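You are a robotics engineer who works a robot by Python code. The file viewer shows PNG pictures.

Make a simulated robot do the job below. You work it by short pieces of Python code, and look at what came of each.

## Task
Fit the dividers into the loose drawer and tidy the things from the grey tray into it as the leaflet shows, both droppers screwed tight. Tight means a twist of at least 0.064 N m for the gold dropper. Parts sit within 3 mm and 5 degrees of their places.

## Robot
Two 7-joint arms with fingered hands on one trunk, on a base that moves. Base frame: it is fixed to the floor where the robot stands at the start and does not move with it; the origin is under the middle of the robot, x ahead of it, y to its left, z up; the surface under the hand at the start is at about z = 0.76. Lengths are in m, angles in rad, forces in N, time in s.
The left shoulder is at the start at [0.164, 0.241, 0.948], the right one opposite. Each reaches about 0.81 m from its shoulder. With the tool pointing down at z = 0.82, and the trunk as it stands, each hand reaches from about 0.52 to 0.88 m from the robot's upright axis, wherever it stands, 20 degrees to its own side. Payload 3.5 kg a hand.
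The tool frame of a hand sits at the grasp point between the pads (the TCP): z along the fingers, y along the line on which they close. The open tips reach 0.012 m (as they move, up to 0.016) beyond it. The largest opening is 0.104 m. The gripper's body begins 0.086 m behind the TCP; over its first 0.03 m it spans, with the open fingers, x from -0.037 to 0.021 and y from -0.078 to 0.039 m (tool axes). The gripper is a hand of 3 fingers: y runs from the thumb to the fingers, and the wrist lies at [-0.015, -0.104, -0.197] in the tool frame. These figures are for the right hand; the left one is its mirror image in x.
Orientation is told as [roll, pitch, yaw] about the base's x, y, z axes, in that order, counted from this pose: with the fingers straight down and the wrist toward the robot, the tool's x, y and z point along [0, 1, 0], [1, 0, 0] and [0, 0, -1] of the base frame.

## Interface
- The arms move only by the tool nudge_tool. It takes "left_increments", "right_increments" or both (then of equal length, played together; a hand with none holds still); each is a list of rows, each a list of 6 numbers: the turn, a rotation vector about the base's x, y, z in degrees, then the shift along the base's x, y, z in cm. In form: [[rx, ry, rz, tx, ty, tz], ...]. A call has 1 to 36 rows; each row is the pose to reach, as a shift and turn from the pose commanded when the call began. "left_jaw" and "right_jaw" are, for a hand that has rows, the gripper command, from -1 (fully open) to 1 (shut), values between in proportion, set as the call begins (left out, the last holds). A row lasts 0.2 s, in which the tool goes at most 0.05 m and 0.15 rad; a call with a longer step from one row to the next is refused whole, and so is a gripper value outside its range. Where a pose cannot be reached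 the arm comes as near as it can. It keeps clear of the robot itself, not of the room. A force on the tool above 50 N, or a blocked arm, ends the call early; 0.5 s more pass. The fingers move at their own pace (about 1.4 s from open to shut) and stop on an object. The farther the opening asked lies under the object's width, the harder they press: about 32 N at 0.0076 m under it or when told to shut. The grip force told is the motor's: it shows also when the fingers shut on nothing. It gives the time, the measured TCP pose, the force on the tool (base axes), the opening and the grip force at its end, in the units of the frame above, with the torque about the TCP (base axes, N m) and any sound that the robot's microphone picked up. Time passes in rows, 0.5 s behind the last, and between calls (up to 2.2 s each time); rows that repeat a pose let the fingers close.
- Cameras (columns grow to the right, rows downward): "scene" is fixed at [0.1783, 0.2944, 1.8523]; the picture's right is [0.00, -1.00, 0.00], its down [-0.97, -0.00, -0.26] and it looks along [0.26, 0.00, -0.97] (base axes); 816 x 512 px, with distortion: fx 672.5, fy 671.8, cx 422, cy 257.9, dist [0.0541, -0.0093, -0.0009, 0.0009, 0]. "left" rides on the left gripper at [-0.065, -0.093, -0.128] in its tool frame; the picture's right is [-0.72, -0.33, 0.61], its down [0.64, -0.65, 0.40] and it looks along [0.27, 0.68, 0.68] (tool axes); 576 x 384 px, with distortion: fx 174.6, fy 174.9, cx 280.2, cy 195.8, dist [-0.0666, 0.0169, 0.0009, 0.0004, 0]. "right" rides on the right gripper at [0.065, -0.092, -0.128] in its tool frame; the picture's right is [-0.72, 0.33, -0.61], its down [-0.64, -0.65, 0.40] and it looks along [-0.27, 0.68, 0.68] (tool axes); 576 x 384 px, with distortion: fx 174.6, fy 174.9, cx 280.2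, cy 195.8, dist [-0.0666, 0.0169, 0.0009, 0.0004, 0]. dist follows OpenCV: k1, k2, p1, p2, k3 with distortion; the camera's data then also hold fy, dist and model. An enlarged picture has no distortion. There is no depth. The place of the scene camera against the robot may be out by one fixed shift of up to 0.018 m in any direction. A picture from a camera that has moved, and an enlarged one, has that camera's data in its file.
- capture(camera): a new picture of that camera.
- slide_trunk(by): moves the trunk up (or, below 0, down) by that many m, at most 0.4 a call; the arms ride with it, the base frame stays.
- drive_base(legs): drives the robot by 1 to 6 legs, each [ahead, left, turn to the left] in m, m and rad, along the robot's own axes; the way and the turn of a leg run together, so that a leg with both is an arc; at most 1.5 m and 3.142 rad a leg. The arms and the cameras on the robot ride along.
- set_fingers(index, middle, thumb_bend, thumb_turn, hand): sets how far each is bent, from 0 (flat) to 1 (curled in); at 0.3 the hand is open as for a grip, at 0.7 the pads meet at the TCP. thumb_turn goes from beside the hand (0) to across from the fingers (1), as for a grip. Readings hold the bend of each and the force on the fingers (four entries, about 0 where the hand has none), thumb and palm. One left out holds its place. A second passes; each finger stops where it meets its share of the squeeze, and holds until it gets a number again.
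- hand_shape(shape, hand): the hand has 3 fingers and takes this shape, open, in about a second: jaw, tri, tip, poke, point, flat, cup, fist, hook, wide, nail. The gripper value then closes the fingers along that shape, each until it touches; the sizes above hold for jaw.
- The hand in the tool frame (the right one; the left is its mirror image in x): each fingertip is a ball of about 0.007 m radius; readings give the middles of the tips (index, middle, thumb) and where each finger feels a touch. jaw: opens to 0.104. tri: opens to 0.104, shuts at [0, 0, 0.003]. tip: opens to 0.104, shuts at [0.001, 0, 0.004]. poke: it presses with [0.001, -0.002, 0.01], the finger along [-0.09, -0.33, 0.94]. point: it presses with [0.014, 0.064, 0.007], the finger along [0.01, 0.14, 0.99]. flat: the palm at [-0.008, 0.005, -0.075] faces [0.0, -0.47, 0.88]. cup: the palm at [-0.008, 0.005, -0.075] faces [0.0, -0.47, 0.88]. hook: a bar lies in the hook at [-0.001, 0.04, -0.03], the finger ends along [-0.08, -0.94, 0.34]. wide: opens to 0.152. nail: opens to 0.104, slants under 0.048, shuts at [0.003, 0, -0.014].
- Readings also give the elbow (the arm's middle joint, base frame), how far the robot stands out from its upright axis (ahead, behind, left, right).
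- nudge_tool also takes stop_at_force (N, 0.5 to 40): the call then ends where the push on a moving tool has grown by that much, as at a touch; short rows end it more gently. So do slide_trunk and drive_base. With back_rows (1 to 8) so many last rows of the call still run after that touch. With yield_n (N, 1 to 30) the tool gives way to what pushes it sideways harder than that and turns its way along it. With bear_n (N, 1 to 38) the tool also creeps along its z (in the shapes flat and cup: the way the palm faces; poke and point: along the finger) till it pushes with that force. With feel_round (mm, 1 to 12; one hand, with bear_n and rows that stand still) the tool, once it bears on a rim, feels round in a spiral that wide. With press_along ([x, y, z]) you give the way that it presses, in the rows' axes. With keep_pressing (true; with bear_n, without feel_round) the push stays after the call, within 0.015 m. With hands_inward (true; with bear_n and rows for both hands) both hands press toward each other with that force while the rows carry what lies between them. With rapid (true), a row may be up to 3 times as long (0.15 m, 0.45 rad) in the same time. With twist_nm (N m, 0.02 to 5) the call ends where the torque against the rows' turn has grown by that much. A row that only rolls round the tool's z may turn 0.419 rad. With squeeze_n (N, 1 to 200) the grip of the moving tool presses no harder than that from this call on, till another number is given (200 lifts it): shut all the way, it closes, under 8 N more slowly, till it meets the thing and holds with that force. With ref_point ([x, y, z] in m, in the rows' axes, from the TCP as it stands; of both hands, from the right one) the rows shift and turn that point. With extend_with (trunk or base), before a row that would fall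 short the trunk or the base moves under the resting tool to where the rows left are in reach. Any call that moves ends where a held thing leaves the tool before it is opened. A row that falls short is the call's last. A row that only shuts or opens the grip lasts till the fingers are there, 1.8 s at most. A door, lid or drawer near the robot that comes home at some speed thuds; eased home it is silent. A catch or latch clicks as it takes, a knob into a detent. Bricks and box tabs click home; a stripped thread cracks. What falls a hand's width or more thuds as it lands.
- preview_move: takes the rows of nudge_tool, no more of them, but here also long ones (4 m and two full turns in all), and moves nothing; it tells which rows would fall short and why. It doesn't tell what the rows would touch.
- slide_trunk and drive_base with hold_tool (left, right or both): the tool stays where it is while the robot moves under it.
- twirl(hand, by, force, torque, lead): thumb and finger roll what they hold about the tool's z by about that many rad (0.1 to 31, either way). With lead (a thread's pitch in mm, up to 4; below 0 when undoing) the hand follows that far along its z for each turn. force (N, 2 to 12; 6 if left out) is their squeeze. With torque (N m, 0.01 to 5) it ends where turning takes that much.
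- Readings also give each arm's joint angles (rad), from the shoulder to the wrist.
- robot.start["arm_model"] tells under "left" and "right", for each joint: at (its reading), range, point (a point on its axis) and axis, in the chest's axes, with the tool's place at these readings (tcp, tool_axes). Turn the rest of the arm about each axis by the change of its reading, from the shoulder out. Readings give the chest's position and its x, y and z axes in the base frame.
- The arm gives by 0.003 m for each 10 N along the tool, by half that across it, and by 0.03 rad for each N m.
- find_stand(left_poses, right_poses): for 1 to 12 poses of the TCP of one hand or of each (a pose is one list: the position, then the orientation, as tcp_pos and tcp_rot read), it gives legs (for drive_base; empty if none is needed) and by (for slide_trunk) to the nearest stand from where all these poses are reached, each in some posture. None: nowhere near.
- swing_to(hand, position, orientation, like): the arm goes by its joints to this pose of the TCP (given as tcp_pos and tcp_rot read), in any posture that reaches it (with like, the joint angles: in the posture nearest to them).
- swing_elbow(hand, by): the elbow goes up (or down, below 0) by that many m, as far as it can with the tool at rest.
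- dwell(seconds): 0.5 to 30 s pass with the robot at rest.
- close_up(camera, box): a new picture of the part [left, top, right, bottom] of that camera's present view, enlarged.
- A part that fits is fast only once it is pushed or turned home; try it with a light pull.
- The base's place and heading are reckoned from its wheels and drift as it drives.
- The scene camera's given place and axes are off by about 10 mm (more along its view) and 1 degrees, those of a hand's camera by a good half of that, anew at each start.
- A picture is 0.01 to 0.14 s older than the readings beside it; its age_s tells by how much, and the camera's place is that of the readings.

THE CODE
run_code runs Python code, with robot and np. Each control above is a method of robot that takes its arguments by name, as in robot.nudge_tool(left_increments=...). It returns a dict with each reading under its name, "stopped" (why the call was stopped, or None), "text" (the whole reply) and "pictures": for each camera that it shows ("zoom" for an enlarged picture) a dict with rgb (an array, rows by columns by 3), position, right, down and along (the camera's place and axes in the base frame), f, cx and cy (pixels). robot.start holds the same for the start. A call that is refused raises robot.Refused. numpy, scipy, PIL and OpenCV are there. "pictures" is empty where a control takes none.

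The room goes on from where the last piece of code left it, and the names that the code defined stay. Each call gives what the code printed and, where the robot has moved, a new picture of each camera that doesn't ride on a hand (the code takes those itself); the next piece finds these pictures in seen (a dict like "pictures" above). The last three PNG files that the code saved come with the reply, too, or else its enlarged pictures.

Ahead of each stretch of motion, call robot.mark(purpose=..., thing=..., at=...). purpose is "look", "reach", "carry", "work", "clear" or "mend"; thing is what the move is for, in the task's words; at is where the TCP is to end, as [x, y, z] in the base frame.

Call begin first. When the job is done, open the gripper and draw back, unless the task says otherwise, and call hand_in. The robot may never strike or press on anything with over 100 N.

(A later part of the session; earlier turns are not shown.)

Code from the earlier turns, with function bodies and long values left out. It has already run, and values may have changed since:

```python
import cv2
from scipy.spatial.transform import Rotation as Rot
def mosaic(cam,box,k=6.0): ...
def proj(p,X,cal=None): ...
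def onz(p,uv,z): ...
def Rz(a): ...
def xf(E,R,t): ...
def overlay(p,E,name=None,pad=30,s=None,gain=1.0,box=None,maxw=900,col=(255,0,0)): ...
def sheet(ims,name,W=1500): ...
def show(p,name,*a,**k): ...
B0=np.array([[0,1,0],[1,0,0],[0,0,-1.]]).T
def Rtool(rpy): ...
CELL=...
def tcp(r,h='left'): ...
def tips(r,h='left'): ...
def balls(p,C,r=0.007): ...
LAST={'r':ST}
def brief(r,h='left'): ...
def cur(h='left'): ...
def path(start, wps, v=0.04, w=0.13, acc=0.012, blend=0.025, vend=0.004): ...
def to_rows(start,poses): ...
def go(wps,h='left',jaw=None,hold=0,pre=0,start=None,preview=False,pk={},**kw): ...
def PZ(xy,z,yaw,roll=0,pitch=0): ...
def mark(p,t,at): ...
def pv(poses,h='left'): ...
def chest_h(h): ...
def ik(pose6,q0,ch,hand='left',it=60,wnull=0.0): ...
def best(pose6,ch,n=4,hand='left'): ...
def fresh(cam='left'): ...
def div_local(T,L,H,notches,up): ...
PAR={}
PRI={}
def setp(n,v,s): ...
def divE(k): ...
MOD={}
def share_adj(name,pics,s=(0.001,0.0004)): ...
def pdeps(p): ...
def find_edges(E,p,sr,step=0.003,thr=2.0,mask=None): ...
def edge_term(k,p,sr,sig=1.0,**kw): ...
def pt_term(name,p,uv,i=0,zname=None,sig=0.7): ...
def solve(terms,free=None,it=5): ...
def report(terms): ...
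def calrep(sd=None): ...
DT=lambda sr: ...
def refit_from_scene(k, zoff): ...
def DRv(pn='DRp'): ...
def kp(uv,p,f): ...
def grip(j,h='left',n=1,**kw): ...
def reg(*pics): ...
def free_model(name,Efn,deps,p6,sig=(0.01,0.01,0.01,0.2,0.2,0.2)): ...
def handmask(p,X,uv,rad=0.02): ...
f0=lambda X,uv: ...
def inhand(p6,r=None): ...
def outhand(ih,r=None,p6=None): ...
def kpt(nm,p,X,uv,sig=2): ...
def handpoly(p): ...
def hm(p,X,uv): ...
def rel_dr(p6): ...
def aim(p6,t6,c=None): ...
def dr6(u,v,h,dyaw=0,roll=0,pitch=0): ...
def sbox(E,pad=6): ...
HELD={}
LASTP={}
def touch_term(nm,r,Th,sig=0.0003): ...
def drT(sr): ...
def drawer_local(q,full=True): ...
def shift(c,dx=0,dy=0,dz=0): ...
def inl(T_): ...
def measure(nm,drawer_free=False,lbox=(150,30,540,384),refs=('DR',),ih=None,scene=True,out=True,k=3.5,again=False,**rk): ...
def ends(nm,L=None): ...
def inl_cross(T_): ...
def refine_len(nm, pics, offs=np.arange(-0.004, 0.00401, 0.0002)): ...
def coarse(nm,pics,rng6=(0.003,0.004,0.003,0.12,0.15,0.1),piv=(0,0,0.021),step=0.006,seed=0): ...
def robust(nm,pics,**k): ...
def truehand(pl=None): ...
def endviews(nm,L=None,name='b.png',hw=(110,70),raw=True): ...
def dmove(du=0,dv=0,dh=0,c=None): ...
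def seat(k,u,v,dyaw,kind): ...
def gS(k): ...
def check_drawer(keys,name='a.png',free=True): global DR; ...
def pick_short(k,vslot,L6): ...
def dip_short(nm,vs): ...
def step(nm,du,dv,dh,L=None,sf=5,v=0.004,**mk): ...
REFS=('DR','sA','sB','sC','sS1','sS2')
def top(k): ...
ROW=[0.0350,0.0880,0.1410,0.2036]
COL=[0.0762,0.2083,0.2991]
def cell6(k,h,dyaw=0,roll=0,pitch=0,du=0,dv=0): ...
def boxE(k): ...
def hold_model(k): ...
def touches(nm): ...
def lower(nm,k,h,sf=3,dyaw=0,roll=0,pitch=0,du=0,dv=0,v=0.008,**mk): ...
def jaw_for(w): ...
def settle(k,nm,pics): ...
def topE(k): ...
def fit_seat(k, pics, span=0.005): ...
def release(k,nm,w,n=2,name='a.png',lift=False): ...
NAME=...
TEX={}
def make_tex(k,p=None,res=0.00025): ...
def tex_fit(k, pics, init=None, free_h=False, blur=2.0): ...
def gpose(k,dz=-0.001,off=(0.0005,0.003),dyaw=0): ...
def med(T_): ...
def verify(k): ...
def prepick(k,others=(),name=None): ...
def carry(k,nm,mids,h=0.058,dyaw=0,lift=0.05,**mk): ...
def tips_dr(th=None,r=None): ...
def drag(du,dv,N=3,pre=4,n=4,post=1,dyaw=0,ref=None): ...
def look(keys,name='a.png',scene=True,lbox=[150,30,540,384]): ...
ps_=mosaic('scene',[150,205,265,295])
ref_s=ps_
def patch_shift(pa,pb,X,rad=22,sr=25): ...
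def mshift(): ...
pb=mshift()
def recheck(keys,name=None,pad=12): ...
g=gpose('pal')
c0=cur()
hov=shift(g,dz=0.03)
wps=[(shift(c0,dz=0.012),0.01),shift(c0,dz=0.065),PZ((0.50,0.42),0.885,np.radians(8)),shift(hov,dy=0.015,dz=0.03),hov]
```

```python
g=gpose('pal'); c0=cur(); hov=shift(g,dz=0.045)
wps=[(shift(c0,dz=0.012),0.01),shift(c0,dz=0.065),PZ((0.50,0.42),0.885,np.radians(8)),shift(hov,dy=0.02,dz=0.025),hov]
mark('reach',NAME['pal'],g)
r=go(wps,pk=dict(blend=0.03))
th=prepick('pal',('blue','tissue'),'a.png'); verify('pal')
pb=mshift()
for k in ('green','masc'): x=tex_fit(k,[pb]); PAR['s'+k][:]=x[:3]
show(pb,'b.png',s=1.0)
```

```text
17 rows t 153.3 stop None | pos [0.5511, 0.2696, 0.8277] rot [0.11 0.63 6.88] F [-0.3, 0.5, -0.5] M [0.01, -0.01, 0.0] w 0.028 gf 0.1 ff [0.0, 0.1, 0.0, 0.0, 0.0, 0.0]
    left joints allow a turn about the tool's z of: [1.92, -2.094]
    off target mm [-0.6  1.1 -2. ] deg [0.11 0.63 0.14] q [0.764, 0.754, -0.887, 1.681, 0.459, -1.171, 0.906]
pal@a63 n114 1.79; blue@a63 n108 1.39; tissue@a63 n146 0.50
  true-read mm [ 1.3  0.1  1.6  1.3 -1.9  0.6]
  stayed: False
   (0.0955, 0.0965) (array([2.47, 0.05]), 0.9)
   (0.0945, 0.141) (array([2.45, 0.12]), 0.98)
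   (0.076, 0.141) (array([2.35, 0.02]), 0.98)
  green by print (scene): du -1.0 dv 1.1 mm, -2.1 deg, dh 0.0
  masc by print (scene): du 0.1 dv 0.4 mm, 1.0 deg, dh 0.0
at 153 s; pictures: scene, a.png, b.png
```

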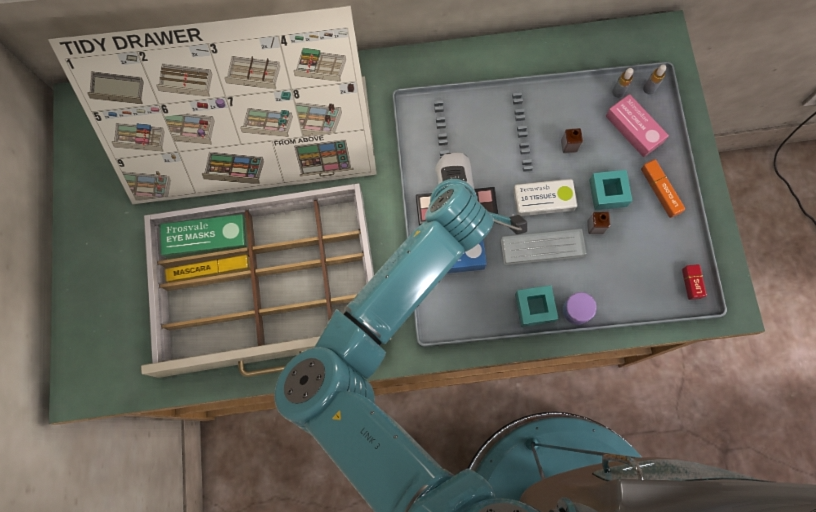

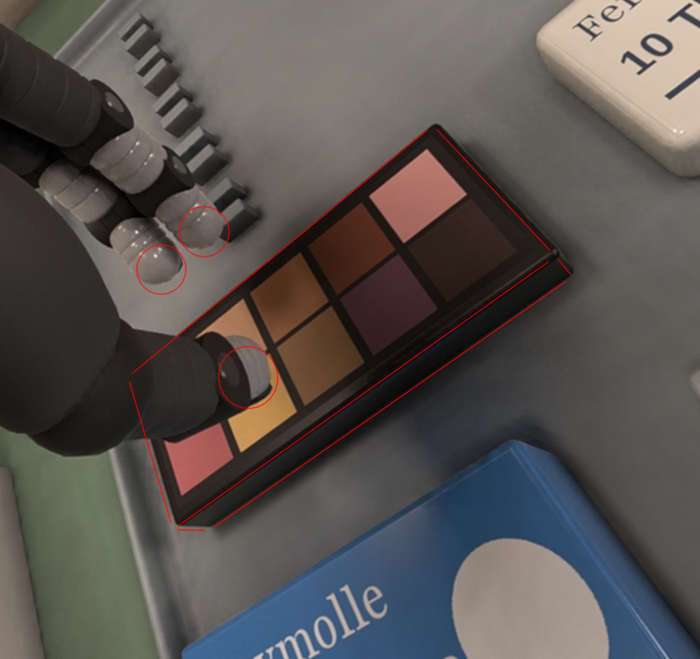

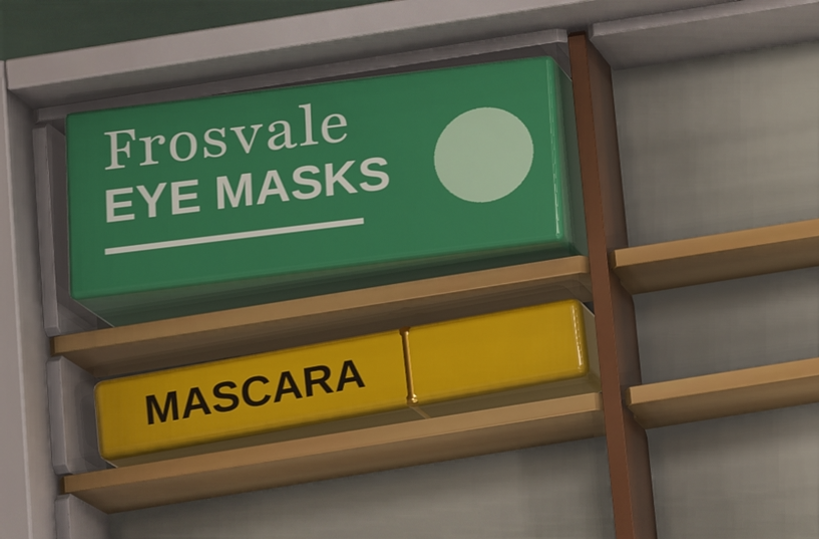

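```python
def pose_of(m):
    # model name -> (key, deps, function giving R,t of the bottom middle)
    if m in TEX: return m,['p'+m],lambda:(Rz(PAR['p'+m][2]),np.r_[PAR['p'+m][:2],PAR['zt'][0]])
    k=m[1:]
    if m[0]=='s': return k,[m,'DRp'],lambda:(Rz(PAR['DRp'][2]+PAR[m][2]),dr6(PAR[m][0],PAR[m][1],0)[:3])
    return k,[m],lambda:(Rot.from_euler('xyz',PAR[m][3:]).as_matrix(),PAR[m][:3].copy())
def tex_term(m,p,sr=3.0,ps=32,stride=16,thr=0.86,sig=0.2,inset=5,mins=9):
    k,deps,fn=pose_of(m); res=0.00025; H=PAR['d'+k][2]
    t=cv2.GaussianBlur(TEX[k].astype(np.float32),(0,0),1.6); ny,nx=t.shape[:2]; mg=int(sr/0.25)
    loc=lambda y,x:np.c_[-(np.ravel(y)-(ny-1)/2)*res,-(np.ravel(x)-(nx-1)/2)*res,np.full(np.size(x),H)]
    W=lambda L:(lambda R,o:L@R.T+o)(*fn())
    gy,gx=np.mgrid[-mg:ny+mg,-mg:nx+mg]; uv=proj(p,W(loc(gy,gx))).astype(np.float32).reshape(*gy.shape,2)
    O=cv2.GaussianBlur(cv2.remap(p['rgb'].astype(np.float32),uv[...,0],uv[...,1],cv2.INTER_LINEAR),(0,0),1.2)
    Gy,Gx=np.gradient(t,axis=(0,1)); C=[];D=[];Ws=[]
    ys=np.linspace(inset,ny-inset-ps,max(2,(ny-2*inset-ps)//stride+2)).astype(int); xs=np.linspace(inset,nx-inset-ps,max(2,(nx-2*inset-ps)//stride+2)).astype(int)
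    pen=0.01*((np.mgrid[-mg:mg+1,-mg:mg+1]/mg)**2).sum(0)
    for y in ys:
        for x in xs:
            A=t[y:y+ps,x:x+ps]
            if np.sqrt(A.reshape(-1,3).var(0).mean())<mins: continue
            cu=uv[y+mg+ps//2,x+mg+ps//2]
            if not(5<cu[0]<p['rgb'].shape[1]-5 and 5<cu[1]<p['rgb'].shape[0]-5) or not hm(p,None,cu): continue
            c=cv2.matchTemplate(O[y:y+ps+2*mg,x:x+ps+2*mg],A,cv2.TM_CCOEFF_NORMED); j,i=np.unravel_index((c-pen).argmax(),c.shape)
            if c[j,i]<thr or min(i,j)==0 or max(i,j)==2*mg: continue
            g=np.array([c[j+1,i]-c[j-1,i],c[j,i+1]-c[j,i-1]])/2; xy=(c[j+1,i+1]+c[j-1,i-1]-c[j+1,i-1]-c[j-1,i+1])/4
            Hh=-np.array([[c[j+1,i]+c[j-1,i]-2*c[j,i],xy],[xy,c[j,i+1]+c[j,i-1]-2*c[j,i]]]); d=np.clip(np.linalg.solve(Hh+1e-3*np.eye(2),g),-1,1)
            a,b=Gy[y:y+ps,x:x+ps].ravel(),Gx[y:y+ps,x:x+ps].ravel(); ev,V=np.linalg.eigh([[a@a,a@b],[a@b,b@b]]); wv=np.clip((ev/ev[1]-0.08)/0.4,0,1)**0.5
            C.append((y+(ps-1)/2,x+(ps-1)/2)); D.append(np.array([j-mg,i-mg])+d); Ws.append((V*wv).T)
    if len(C)<3: return None
    C=np.array(C);D=np.array(D);Ws=np.array(Ws); L=loc(*C.T); Q=proj(p,W(loc(*(C+D).T)))
    q0=proj(p,W(L)); J=np.stack([proj(p,W(loc(*(C+e).T)))-q0 for e in ([4,0],[0,4])],2); M=Ws@np.linalg.inv(J)
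    f=lambda:np.einsum('nij,nj->ni',M,proj(p,W(L))-Q).ravel()/sig
    return dict(deps=deps+pdeps(p),f=f,c=max(0.25,sr/6)/sig,name='T'+m+'@'+p.get('adjn',p['cam']),sig=sig)
pl=LASTP['pre']; a=pl['adjn']; PRI[a]=(np.zeros(6),np.array([.003,.003,.003,.001,.001,.001]))
for sr in (4,2,1.5): T_=[tex_term(k,pl,sr) for k in ('pal','blue','tissue')]; solve(T_,free=[a])
report(T_); th=truehand(pl); print(PAR[a]*1000,((th-cur())*1000).round(1))
overlay(pl,sum([MOD[k][1]() for k in ('pal','blue','tissue')],[])+balls(pl,tips(LAST['r'])),'a.png',pad=40,maxw=1100,gain=1.3)
for m in ('sgreen','smasc'):
    for sr in (3,1.5): T_=[tex_term(m,pb,sr)]; solve(T_,free=[m])
    report(T_); print(m,PAR[m]*1000)
```

```text
Tpal@a63 n294 0.04; Tblue@a63 n354 0.02; Ttissue@a63 n356 0.03
[ 0.2722  4.8172  1.1172 -0.0781  1.1512  0.7335] [0.9 0.9 1.2 2.4 1.4 2.3]
Tsgreen@scene n482 0.01
sgreen [ 34.0017  77.2784 -36.3141]
Tsmasc@scene n148 0.01
smasc [88.0195 76.6293 18.3801]
at 153 s; pictures: a.png
```

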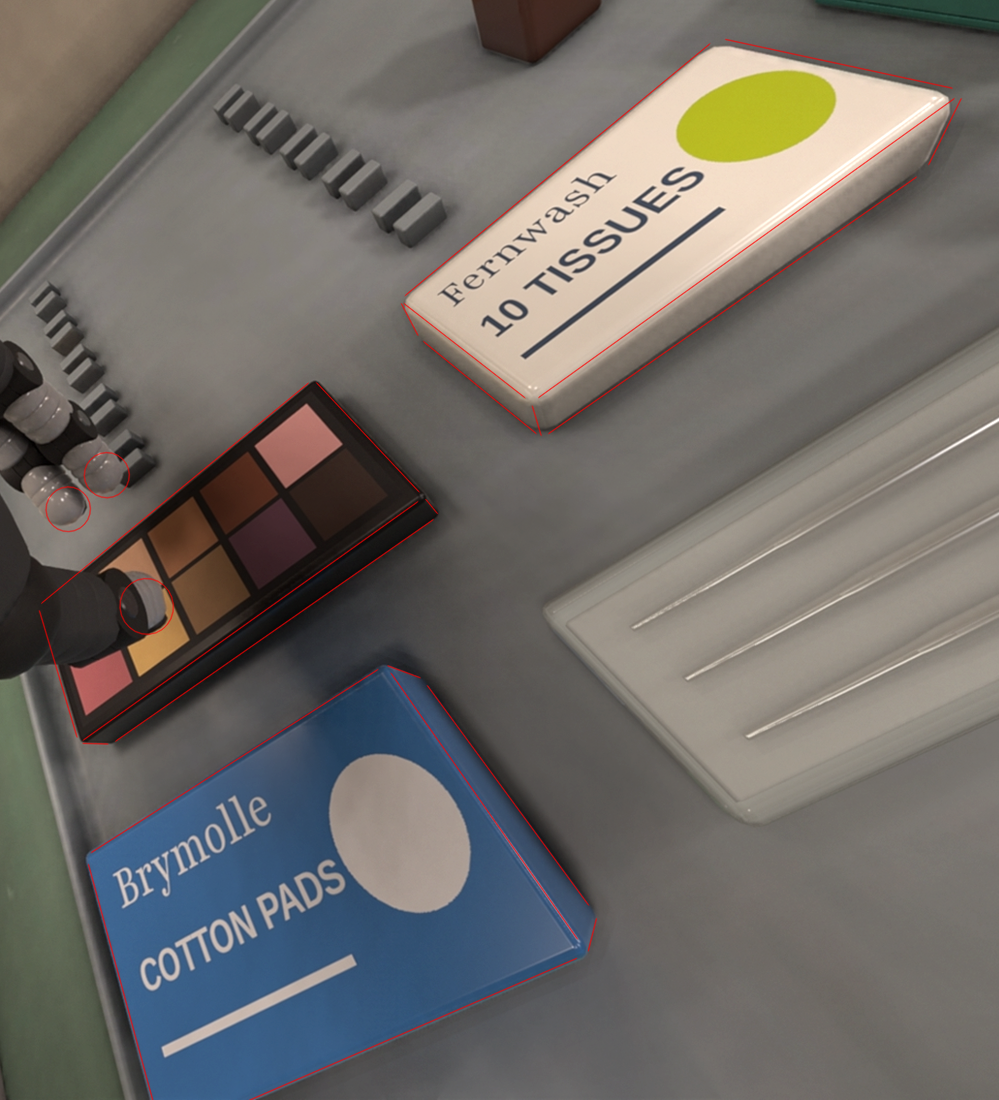

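```python
ADJ=np.array([.003,.003,.003,.001,.001,.001])
def handpic(box=(150,30,560,384)):
    pl=reg(mosaic('left',list(box),k=3.5)); PRI[pl['adjn']]=(np.zeros(6),ADJ.copy()); LASTP['l']=pl; return pl
def regtray(keys,pl=None,edges=()):
    pl=pl or handpic(); a=pl['adjn']
    for sr in (4,2,1.5): T_=[tex_term(k,pl,sr) for k in keys]+[edge_term(k,pl,sr+1.5,mask=hm,sig=2) for k in edges]; solve(T_,free=[a])
    report(T_); th=truehand(pl); print('  true-read mm',((th-cur())*1000).round(1)); return pl,th
r=go([shift(g,dz=0.02),g],start=th,jaw=jaw_for(0.064),pk=dict(v=0.012,vend=0.003,acc=0.005,blend=0.005))
pl,th=regtray(['pal','blue','tissue']); print('true - wanted',((th-g)*1000).round(1))
overlay(pl,MOD['pal'][1]()+balls(pl,tips(LAST['r'])),'a.png',pad=100,maxw=800,gain=1.3)
```

```text
6 rows t 155.0 stop None | pos [0.55, 0.2684, 0.7837] rot [-0.29 -0.29  6.36] F [0.4, 0.4, -0.6] M [-0.01, 0.01, -0.01] w 0.0649 gf 0.1 ff [0.0, 0.0, 0.0, 0.0, 0.0, 0.0]
    left joints allow a turn about the tool's z of: [1.745, -1.92]
    off target mm [-1.7 -0.1 -1. ] deg [-0.29 -0.29 -0.37] q [0.709, 0.721, -0.927, 1.581, 0.384, -1.03, 0.937]
Tpal@a64 n146 0.03; Tblue@a64 n322 0.02; Ttissue@a64 n356 0.03
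  true-read mm [-0.3  0.1 -0.1 -0.9  1.   2.1]
true - wanted [-2.   0.  -1.1 -5.9 -4.  -4.4]
at 155 s; pictures: scene, a.png
```

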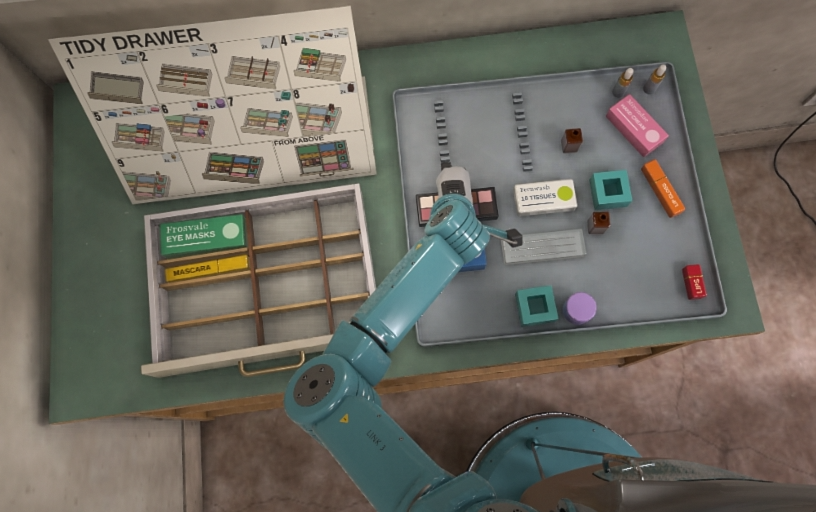

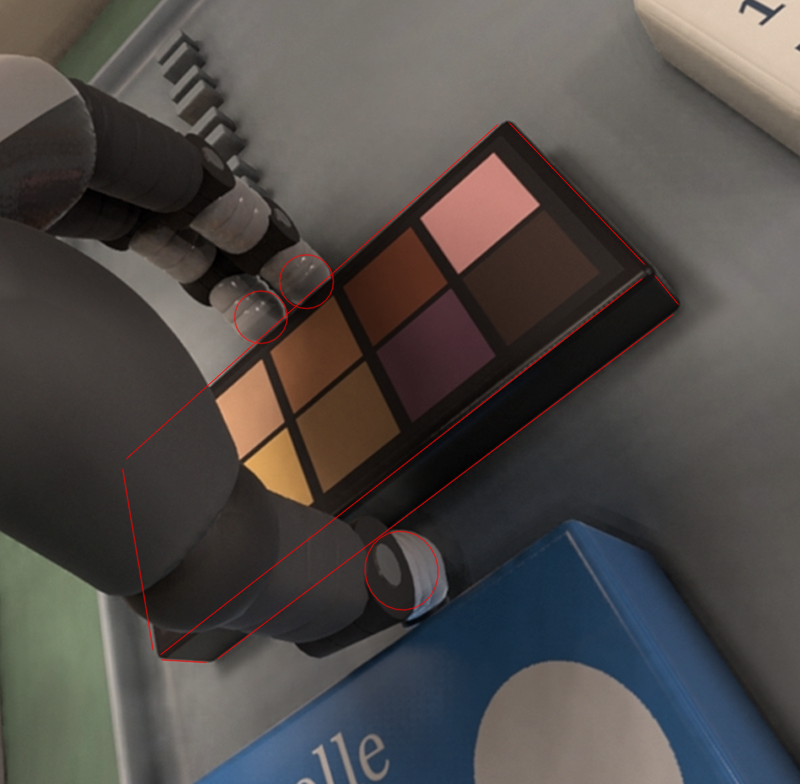

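```python
def close_on(k,g,th,others,N=9,n=3,frac=0.8,edges=()):
    d=(g-th)[:3]*frac*100
    r=robot.nudge_tool(left_increments=[[0,0,0,*d.tolist()]]*n,left_jaw=1.0,squeeze_n=N); brief(r); print('    tips',r['left_fingertips'])
    pl,th=regtray(others,edges=edges); nm=hold_model(k); PRI[nm]=(PAR[nm].copy(),np.array([.005,.005,.001,.03,.03,.05]))
    for sr in (4,2,1.5): T_=[tex_term(nm,pl,sr)]; sd=solve(T_,free=[nm])
    report(T_); print('  thing moved',((PAR[nm]-np.r_[PAR['p'+k][:2],PAR['zt'][0],0,0,PAR['p'+k][2]])*1000).round(1),'sd',(sd[nm]*1000).round(1))
    keep(nm,th); touches(nm); return nm
def keep(nm,th):
    T=Rtool(th[3:]); HELD[nm]=(T.T@(PAR[nm][:3]-th[:3]),T.T@Rot.from_euler('xyz',PAR[nm][3:]).as_matrix())
    print('  in hand',(HELD[nm][0]*1000).round(1),Rot.from_matrix(B0@HELD[nm][1]).as_euler('xyz',degrees=True).round(2))
nm=close_on('pal',g,th,['blue','tissue'])
```

```text
t 156.0 stop None | pos [0.552, 0.2671, 0.7825] rot [-0.4  -0.34  6.42] F [-0.2, 0.5, 0.3] M [0.02, 0.02, 0.0] w 0.0503 gf 8.8 ff [0.9, 0.9, 0.0, 0.0, 2.1, 0.0]
    left_mean force: [0.55, -0.15, 0.05] / left_touch: [[-0.0055, 0.0251, 0.0041], [0.0111, 0.0238, 0.0048], [-0.0002, -0.029, 0.0024]] / right_mean force: [-0.39, 0.16, -0.02] / left joints allow a turn about the tool's z of: [1.745, -1.92]
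    tips [[-0.0059, 0.0312, 0.0047], [0.0104, 0.0302, 0.0052], [0.0001, -0.036, 0.002]]
Tblue@a65 n308 0.01; Ttissue@a65 n356 0.01
  true-read mm [-0.3  1.5  1.2  0.8 -2.2  0.8]
Tfpal@a65 n144 0.02
  thing moved [-3.1 -0.4  0.5 -2.7 -2.5  3.2] sd [0.2 0.1 0.3 4.  3.8 2.6]
  in hand [-3.1 -3.7 15.1] [0.2  0.32 0.45]
  tips in thing [[34.8, -3.1, 10.7], [33.9, 13.2, 10.1], [-32.3, 3.5, 13.0]] touch [[28.7, -2.6, 11.2], [27.6, 14.0, 10.5], [-25.3, 3.1, 12.6]]
  tips in drawer [[12.7, 503.1, 7.8], [12.6, 486.8, 7.2], [79.4, 492.9, 9.9]]
at 156 s; pictures: scene, 1326_zoom.png, 1327_zoom.png, 1328_zoom.png
```

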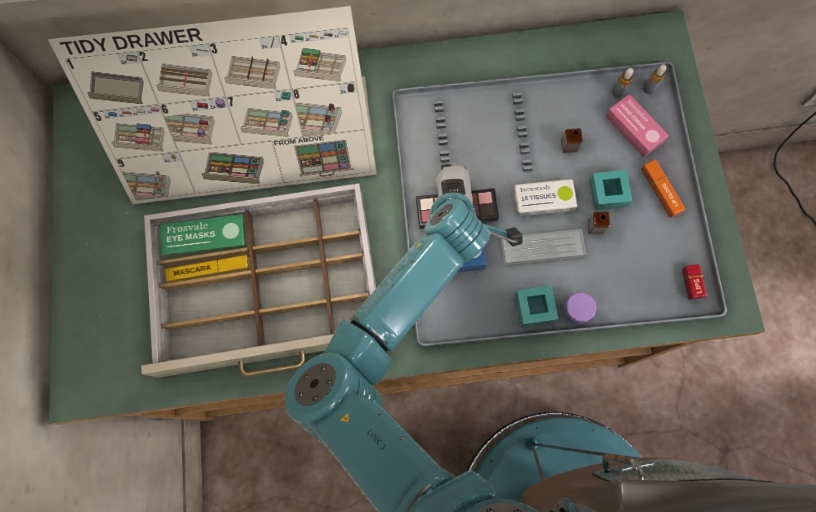

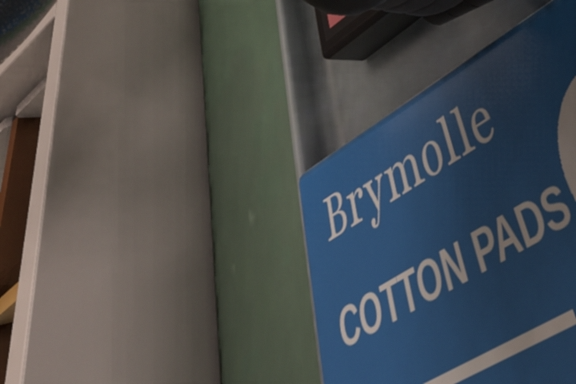

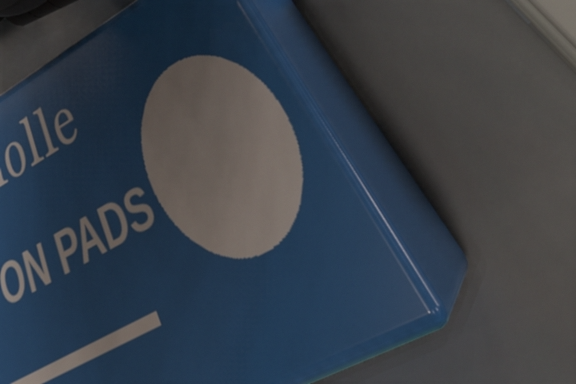

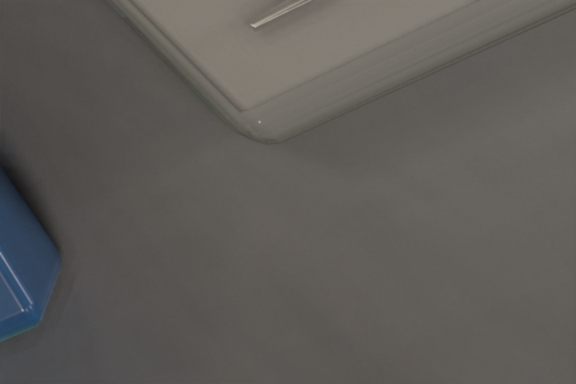

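```python
SEATED=['sgreen','smasc']
def regdr(pl=None,seated=None,refs=None):
    pl=pl or handpic(); a=pl['adjn']; seated=SEATED if seated is None else seated; refs=REFS if refs is None else refs
    for sr in (4,2.5,1.5):
        T_=[tex_term(k,pl,sr) for k in seated]+[edge_term(k_,pl,sr+1.5,mask=hm,thr=1.5,sig=2.0) for k_ in refs]; solve(T_,free=[a])
    report(T_); th=truehand(pl); print('  true-read mm',((th-cur())*1000).round(1)); return pl,th
def measure2(nm,name='a.png',srs=(6,3,1.5),scene=True,edges=False,**kw):
    pl,th=regdr(**kw); PAR[nm][:]=outhand(HELD[nm],p6=th); PRI[nm]=(PAR[nm].copy(),np.array([.003,.003,.003,.1,.1,.1]))
    ps_=mosaic('scene',sbox(MOD[nm][1](),10)) if scene else None; LASTP['s']=ps_
    for sr in srs:
        T_=[tex_term(nm,p,sr) for p in (pl,ps_) if p is not None] if not edges else [edge_term(nm,p,sr+1.5,mask=hm) for p in (pl,ps_) if p is not None]
        sd=solve(T_,free=[nm])
    report(T_); print('  u,v,h,roll,pitch,yaw',rel_dr(PAR[nm]),'sd',(sd[nm]*1000).round(1)); keep(nm,th); touches(nm)
    E=MOD[nm][1](); Er=sum([MOD[k_][1]() for k_ in REFS],[])
    def bx(p,pad):
        uv=proj(p,np.array([e[i] for e in E for i in (0,1)]));H,W=p['rgb'].shape[:2]
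        return [max(0,uv[:,0].min()-pad),max(0,uv[:,1].min()-pad),min(W,uv[:,0].max()+pad),min(H,uv[:,1].max()+pad)]
    ims=[overlay(pl,E+Er,box=bx(pl,110),maxw=750,gain=1.3)]
    if scene: ims.append(overlay(ps_,E+Er,box=bx(ps_,40),maxw=600,gain=1.3))
    sheet(ims,name,W=1400); return th
def carry2(k,nm,mids,h=0.058,dyaw=0,lift=0.05,app=(0,-0.025,0.015),pk={},**mk):
    c0=truehand(); h6=aim(PAR[nm],cell6(k,h,dyaw),c0)
    wps=[(shift(c0,dz=0.015),0.012),shift(c0,dz=lift)]+mids(c0,h6)+[shift(h6,*app),h6]
    rr=go(wps,start=c0,preview=True,pk=dict(blend=0.03,**pk))
    if 'every row' not in rr['text']: return None
    mark('carry',NAME[k],aim(PAR[nm],cell6(k,0.02,dyaw),c0))
    r=go(wps,start=c0,pk=dict(blend=0.03,**pk)); return measure2(nm,**mk)
th=carry2('pal',nm,lambda c0,h6:[PZ((0.50,0.38),0.865,np.radians(8))],h=0.055,lift=0.065,app=(0,-0.035,0.02))
```

```text
16 rows: every row is in reach

16 rows t 159.6 stop None | pos [0.3849, 0.6693, 0.8386] rot [-0.11  0.11  9.51] F [-0.1, -0.6, -0.7] M [-0.01, 0.03, -0.03] w 0.0479 gf 9.5 ff [5.4, 3.4, 0.0, 0.0, 8.9, 0.0]
    left_touch: [[-0.006, 0.0248, 0.0041], [0.0118, 0.0252, 0.0039], [-0.0001, -0.0286, 0.0027]] / left joints allow a turn about the tool's z of: [0.698, 0.0]
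    off target mm [-0.9  1.4 -3. ] deg [ 0.08  0.44 -0.06] q [0.475, 1.569, -1.042, 1.213, 2.353, -0.353, -0.705]
Tsgreen@a66 n228 0.02; DR@a66 n576 0.80; sA@a66 n226 0.48; sB@a66 n183 0.14; sC@a66 n279 0.69; sS1@a66 n244 0.49; sS2@a66 n189 0.23
  true-read mm [-0.2 -1.1  2.1  3.2 -1.1  2.4]
Tfpal@a66 n158 0.06; Tfpal@scene n218 0.03
  u,v,h,roll,pitch,yaw [141.81  75.91  54.09   0.85   0.36   0.21] sd [0.1 0.1 0.1 3.  2.8 1.4]
  in hand [-3.3 -3.4 15.2] [0.78 0.31 0.59]
  tips in thing [[32.9, -3.0, 11.6], [34.0, 13.8, 11.4], [-30.8, 4.1, 11.9]] touch [[28.1, -2.8, 11.3], [28.7, 15.0, 11.2], [-25.3, 3.7, 12.3]]
  tips in drawer [[108.8, 78.9, 65.5], [107.7, 62.1, 65.5], [172.5, 72.1, 66.2]]
at 160 s; pictures: scene, a.png
```

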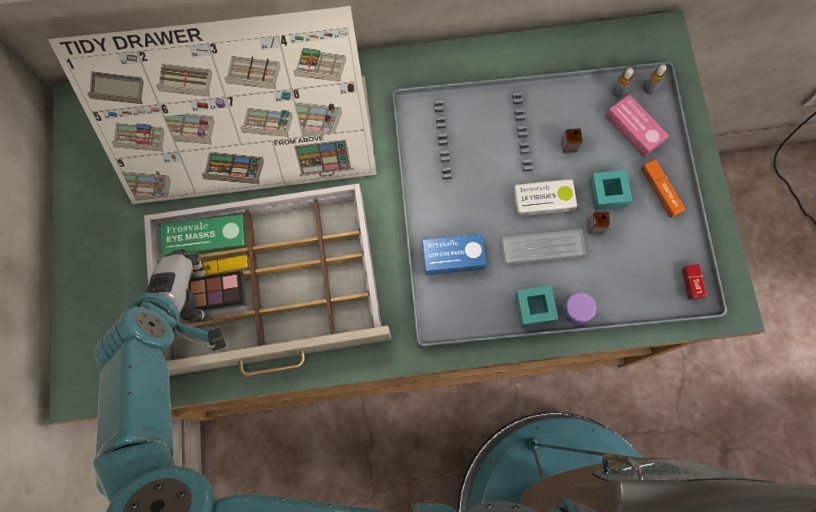

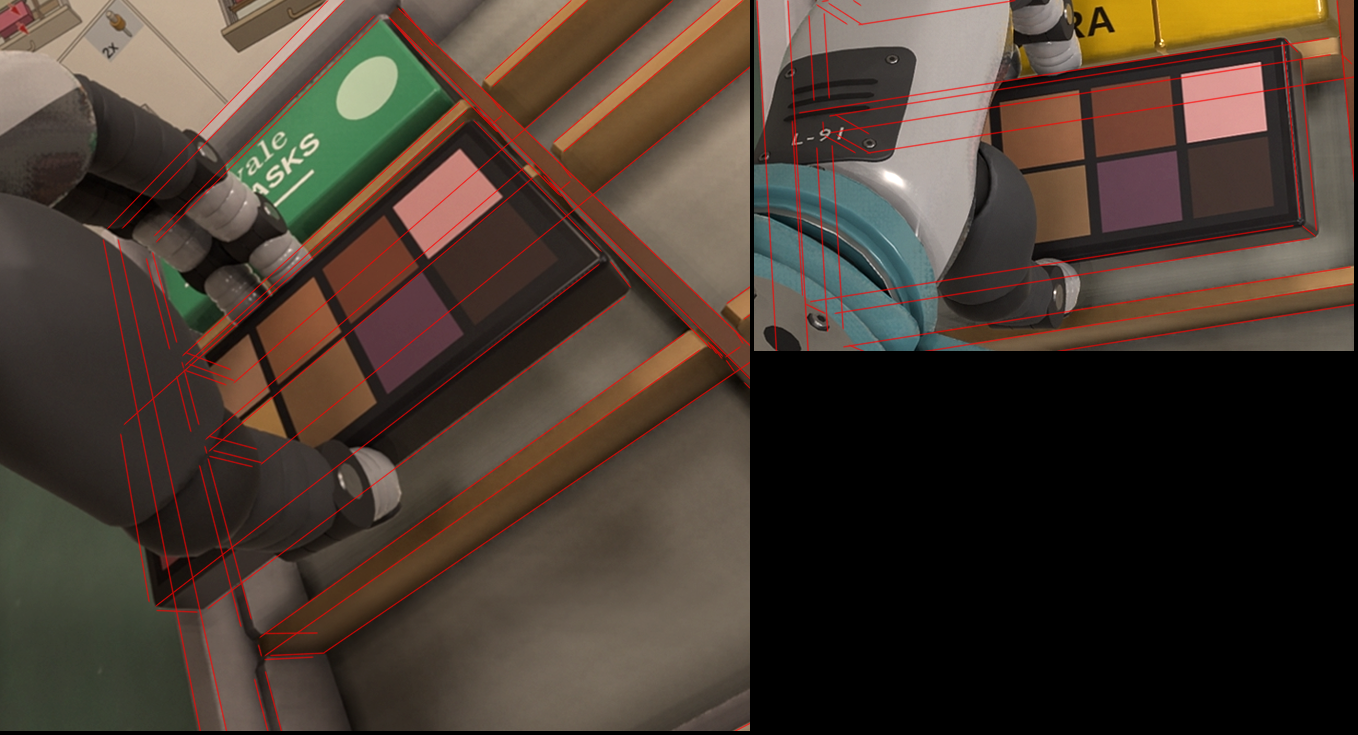

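```python
def lower2(nm,k,h,sf=3,dyaw=0,roll=0,pitch=0,du=0,dv=0,v=0.008,**mk):
    c0=truehand(); p6=PAR[nm].copy(); h0=rel_dr(p6)[2]/1000
    w1=aim(p6,cell6(k,max(h,h0-0.008),dyaw,roll,pitch,du,dv),c0); w2=aim(p6,cell6(k,h,dyaw,roll,pitch,du,dv),c0)
    r=go([w1,w2] if h0-h>0.012 else [w2],start=c0,pk=dict(v=v,w=0.04,blend=0.004,vend=0.002),stop_at_force=sf)
    th=measure2(nm,**mk); print('want',ROW[CELL[k][0]]*1000,COL[CELL[k][1]]*1000,'hand err',((th-w2)*1000).round(1)); return r
r=lower2(nm,'pal',0.0238)
```

```text
5 rows t 161.2 stop None | pos [0.3851, 0.6663, 0.8095] rot [-0.74 -0.57  9.51] F [0.1, -0.6, -0.4] M [0.0, 0.03, 0.0] w 0.0479 gf 8.8 ff [5.4, 3.5, 0.0, 0.0, 8.8, 0.0]
    left_touch: [[-0.0058, 0.0256, 0.004], [0.0107, 0.0246, 0.004], [0.0004, -0.0299, 0.0029]] / left joints allow a turn about the tool's z of: [0.524, 0.0]
    off target mm [-0.3 -2.  -0.9] deg [ 0.03 -0.26  0.07] q [0.447, 1.492, -1.038, 1.136, 2.475, -0.332, -0.852]
Tsgreen@a67 n196 0.04; Tsmasc@a67 n16 0.05; DR@a67 n448 1.56; sA@a67 n211 0.47; sB@a67 n193 0.35; sC@a67 n174 0.71; sS1@a67 n239 0.45; sS2@a67 n169 0.28
  true-read mm [ 1.1  0.3  2.9  2.6 -4.9  2.4]
Tfpal@a67 n158 0.03; Tfpal@scene n218 0.02
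  u,v,h,roll,pitch,yaw [139.47  77.57  24.98   0.31  -1.03   0.16] sd [0.1 0.  0.1 2.8 2.9 1.3]
  in hand [-2.9 -2.5 16. ] [ 0.91 -0.18  0.53]
  tips in thing [[32.1, -3.3, 12.2], [33.3, 13.5, 11.9], [-31.5, 3.7, 12.9]] touch [[28.1, -3.0, 12.0], [27.3, 13.5, 11.7], [-27.3, 3.8, 13.1]]
  tips in drawer [[107.6, 80.8, 37.7], [106.4, 64.0, 37.5], [171.2, 74.0, 37.4]]
want 141.0 76.2 hand err [ 0.8 -1.7  2.   3.2 -9.4  3.7]
at 161 s; pictures: scene, a.png
```

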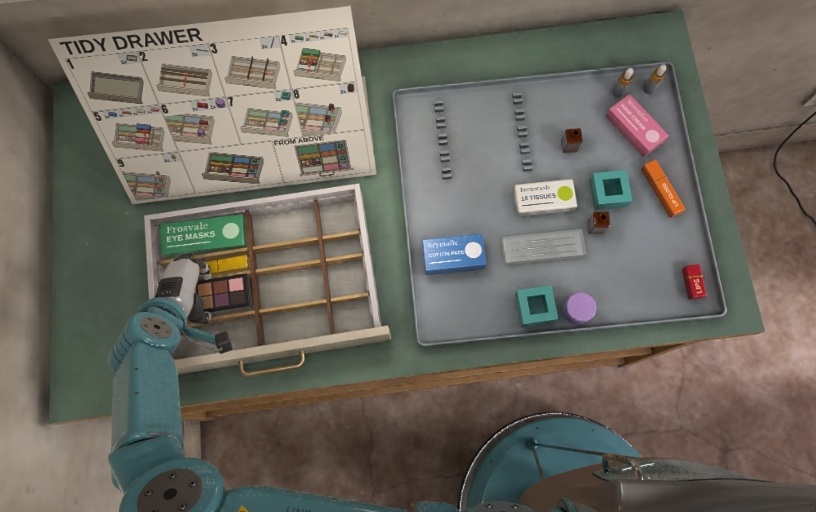

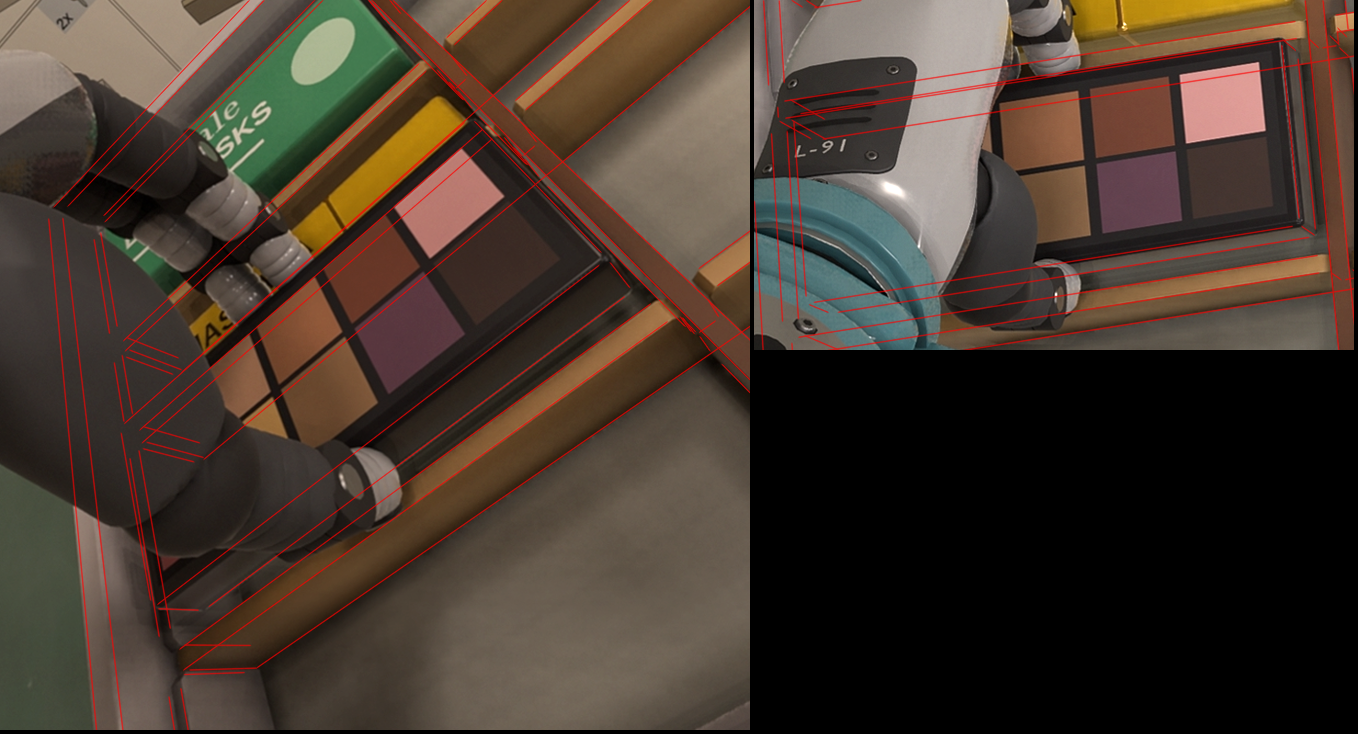

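```python
r=lower2(nm,'pal',0.0232,pitch=np.radians(-0.3),v=0.003)
```

```text
1 rows t 161.8 stop None | pos [0.3829, 0.6687, 0.8102] rot [-1.15 -0.11  9.11] F [-0.4, 0.1, -0.6] M [0.03, -0.02, 0.0] w 0.0479 gf 8.8 ff [5.4, 3.5, 0.0, 0.0, 8.7, 0.1]
    left_touch: [[-0.0056, 0.0255, 0.0039], [0.0124, 0.0248, 0.0035], [-0.0005, -0.0294, 0.0028]] / left joints allow a turn about the tool's z of: [0.524, 0.0]
    off target mm [-1.8  0.9 -0.4] deg [-0.24  0.02 -0.38] q [0.449, 1.482, -1.031, 1.107, 2.484, -0.365, -0.873]
Tsgreen@a68 n200 0.02; Tsmasc@a68 n16 0.04; DR@a68 n432 0.96; sA@a68 n206 0.72; sB@a68 n183 0.49; sC@a68 n247 0.67; sS1@a68 n237 0.47; sS2@a68 n177 0.24
  true-read mm [ 2.  -0.9  0.5  2.8 -0.2  1. ]
Tfpal@a68 n158 0.04; Tfpal@scene n224 0.02
  u,v,h,roll,pitch,yaw [141.44  76.42  23.94  -0.15   0.06  -0.26] sd [0.1 0.  0.1 2.7 2.8 1.2]
  in hand [-3.1 -3.2 15.4] [0.84 0.18 0.6 ]
  tips in thing [[32.7, -3.1, 11.7], [33.9, 13.7, 11.5], [-30.9, 3.9, 12.1]] touch [[28.6, -2.6, 11.6], [28.1, 15.4, 11.7], [-26.2, 3.1, 12.4]]
  tips in drawer [[108.7, 79.7, 35.6], [107.4, 62.9, 35.3], [172.3, 72.3, 36.1]]
want 141.0 76.2 hand err [ 0.3  0.   0.1 -1.4  0.  -5.7]
at 162 s; pictures: scene, a.png
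```

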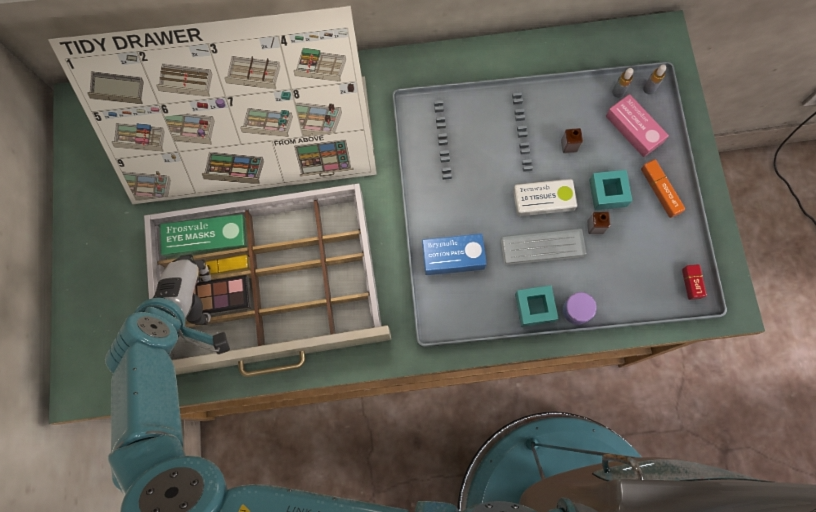

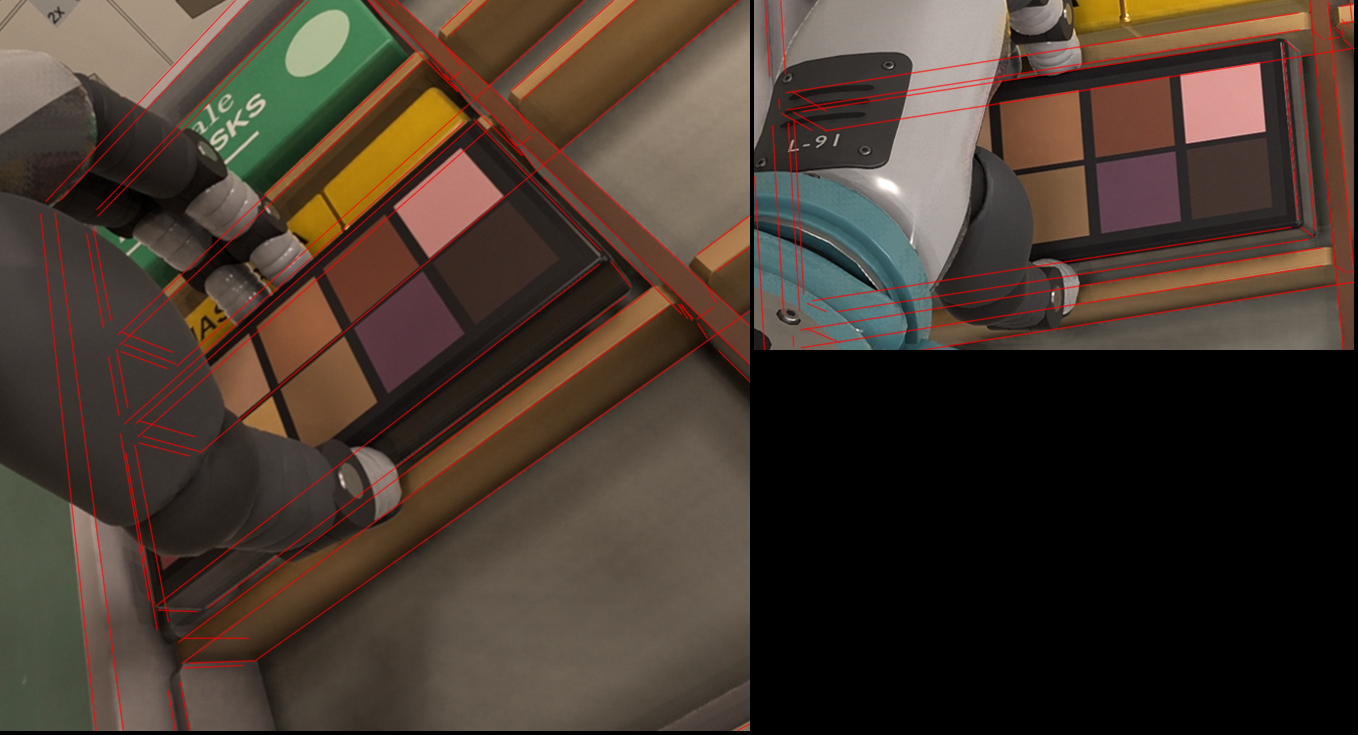

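```python
def seat_model(k):
    setp('s'+k,[ROW[CELL[k][0]],COL[CELL[k][1]],0.0],[0.01,0.01,0.2])
    MOD['s'+k]=(['s'+k,'DRp','d'+k],lambda:xf(boxE(k),Rz(PAR['DRp'][2]+PAR['s'+k][2]),dr6(PAR['s'+k][0],PAR['s'+k][1],0)[:3]))
def off(k,tag=''):
    e=PAR['s'+k]-[ROW[CELL[k][0]],COL[CELL[k][1]],0]; print('  %s %s off: du %.1f dv %.1f (%.1f mm), %.1f deg'%(k,tag,e[0]*1000,e[1]*1000,np.hypot(*e[:2])*1000,np.degrees(e[2]))); return e
def look2(k,name='a.png',srs=(6,3,1.5),edges=False,**kw):
    pl,th=regdr(**kw); m='s'+k; ps_=mosaic('scene',sbox(MOD[m][1](),12)); LASTP['s']=ps_
    for pics,tag in (([pl],'left'),([ps_],'scene')):
        keepx=PAR[m].copy(); PRI[m]=(keepx.copy(),np.array([.01,.01,.2]))
        for sr in srs:
            T_=[tex_term(m,p,sr) if not edges else edge_term(m,p,sr+2,mask=hm) for p in pics]
            if any(T_): solve(T_,free=[m])
        if any(T_): report(T_); off(k,tag)
        else: print('  no match in',tag)
    print('  tips in drawer',tips_dr(th).round(1).tolist())
    sheet([overlay(pl,topE(k),pad=90,maxw=750,gain=1.3),overlay(ps_,topE(k),pad=50,maxw=650,gain=1.3)],name,W=1450)
def release2(k,w,n=2,**kw):
    mark('clear',NAME[k],cur()); r=grip(jaw_for(w),n=n); seat_model(k); look2(k,**kw)
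release2('pal',0.062)
```

```text
t 163.1 stop None | pos [0.383, 0.6687, 0.8103] rot [-1.15 -0.11  9.11] F [0.6, 0.4, -0.2] M [0.01, 0.01, -0.02] w 0.0634 gf 0.0 ff [0.0, 0.0, 0.0, 0.0, 0.1, 0.1]
    left_mean force: [0.2, 0.02, -0.48] / right_mean force: [-0.16, 0.0, 0.28] / left joints allow a turn about the tool's z of: [0.524, 0.0]
    tips [[-0.006, 0.0382, 0.0037], [0.0113, 0.0381, 0.0039], [-0.001, -0.0398, 0.0027]]
Tsgreen@a69 n194 0.03; Tsmasc@a69 n16 0.03; DR@a69 n417 0.82; sA@a69 n212 0.81; sB@a69 n205 0.61; sC@a69 n245 0.49; sS1@a69 n233 0.41; sS2@a69 n178 0.30
  true-read mm [ 1.9 -0.3  0.4  2.2  0.5  0.1]
Tspal@a69 n198 0.04
  pal left off: du 0.3 dv -3.6 (3.6 mm), -2.2 deg
Tspal@scene n234 0.01
  pal scene off: du 0.7 dv -3.4 (3.4 mm), -2.1 deg
  tips in drawer [[100.1, 79.2, 35.8], [99.9, 61.9, 35.2], [178.0, 72.9, 36.6]]
at 163 s; pictures: scene, a.png
```

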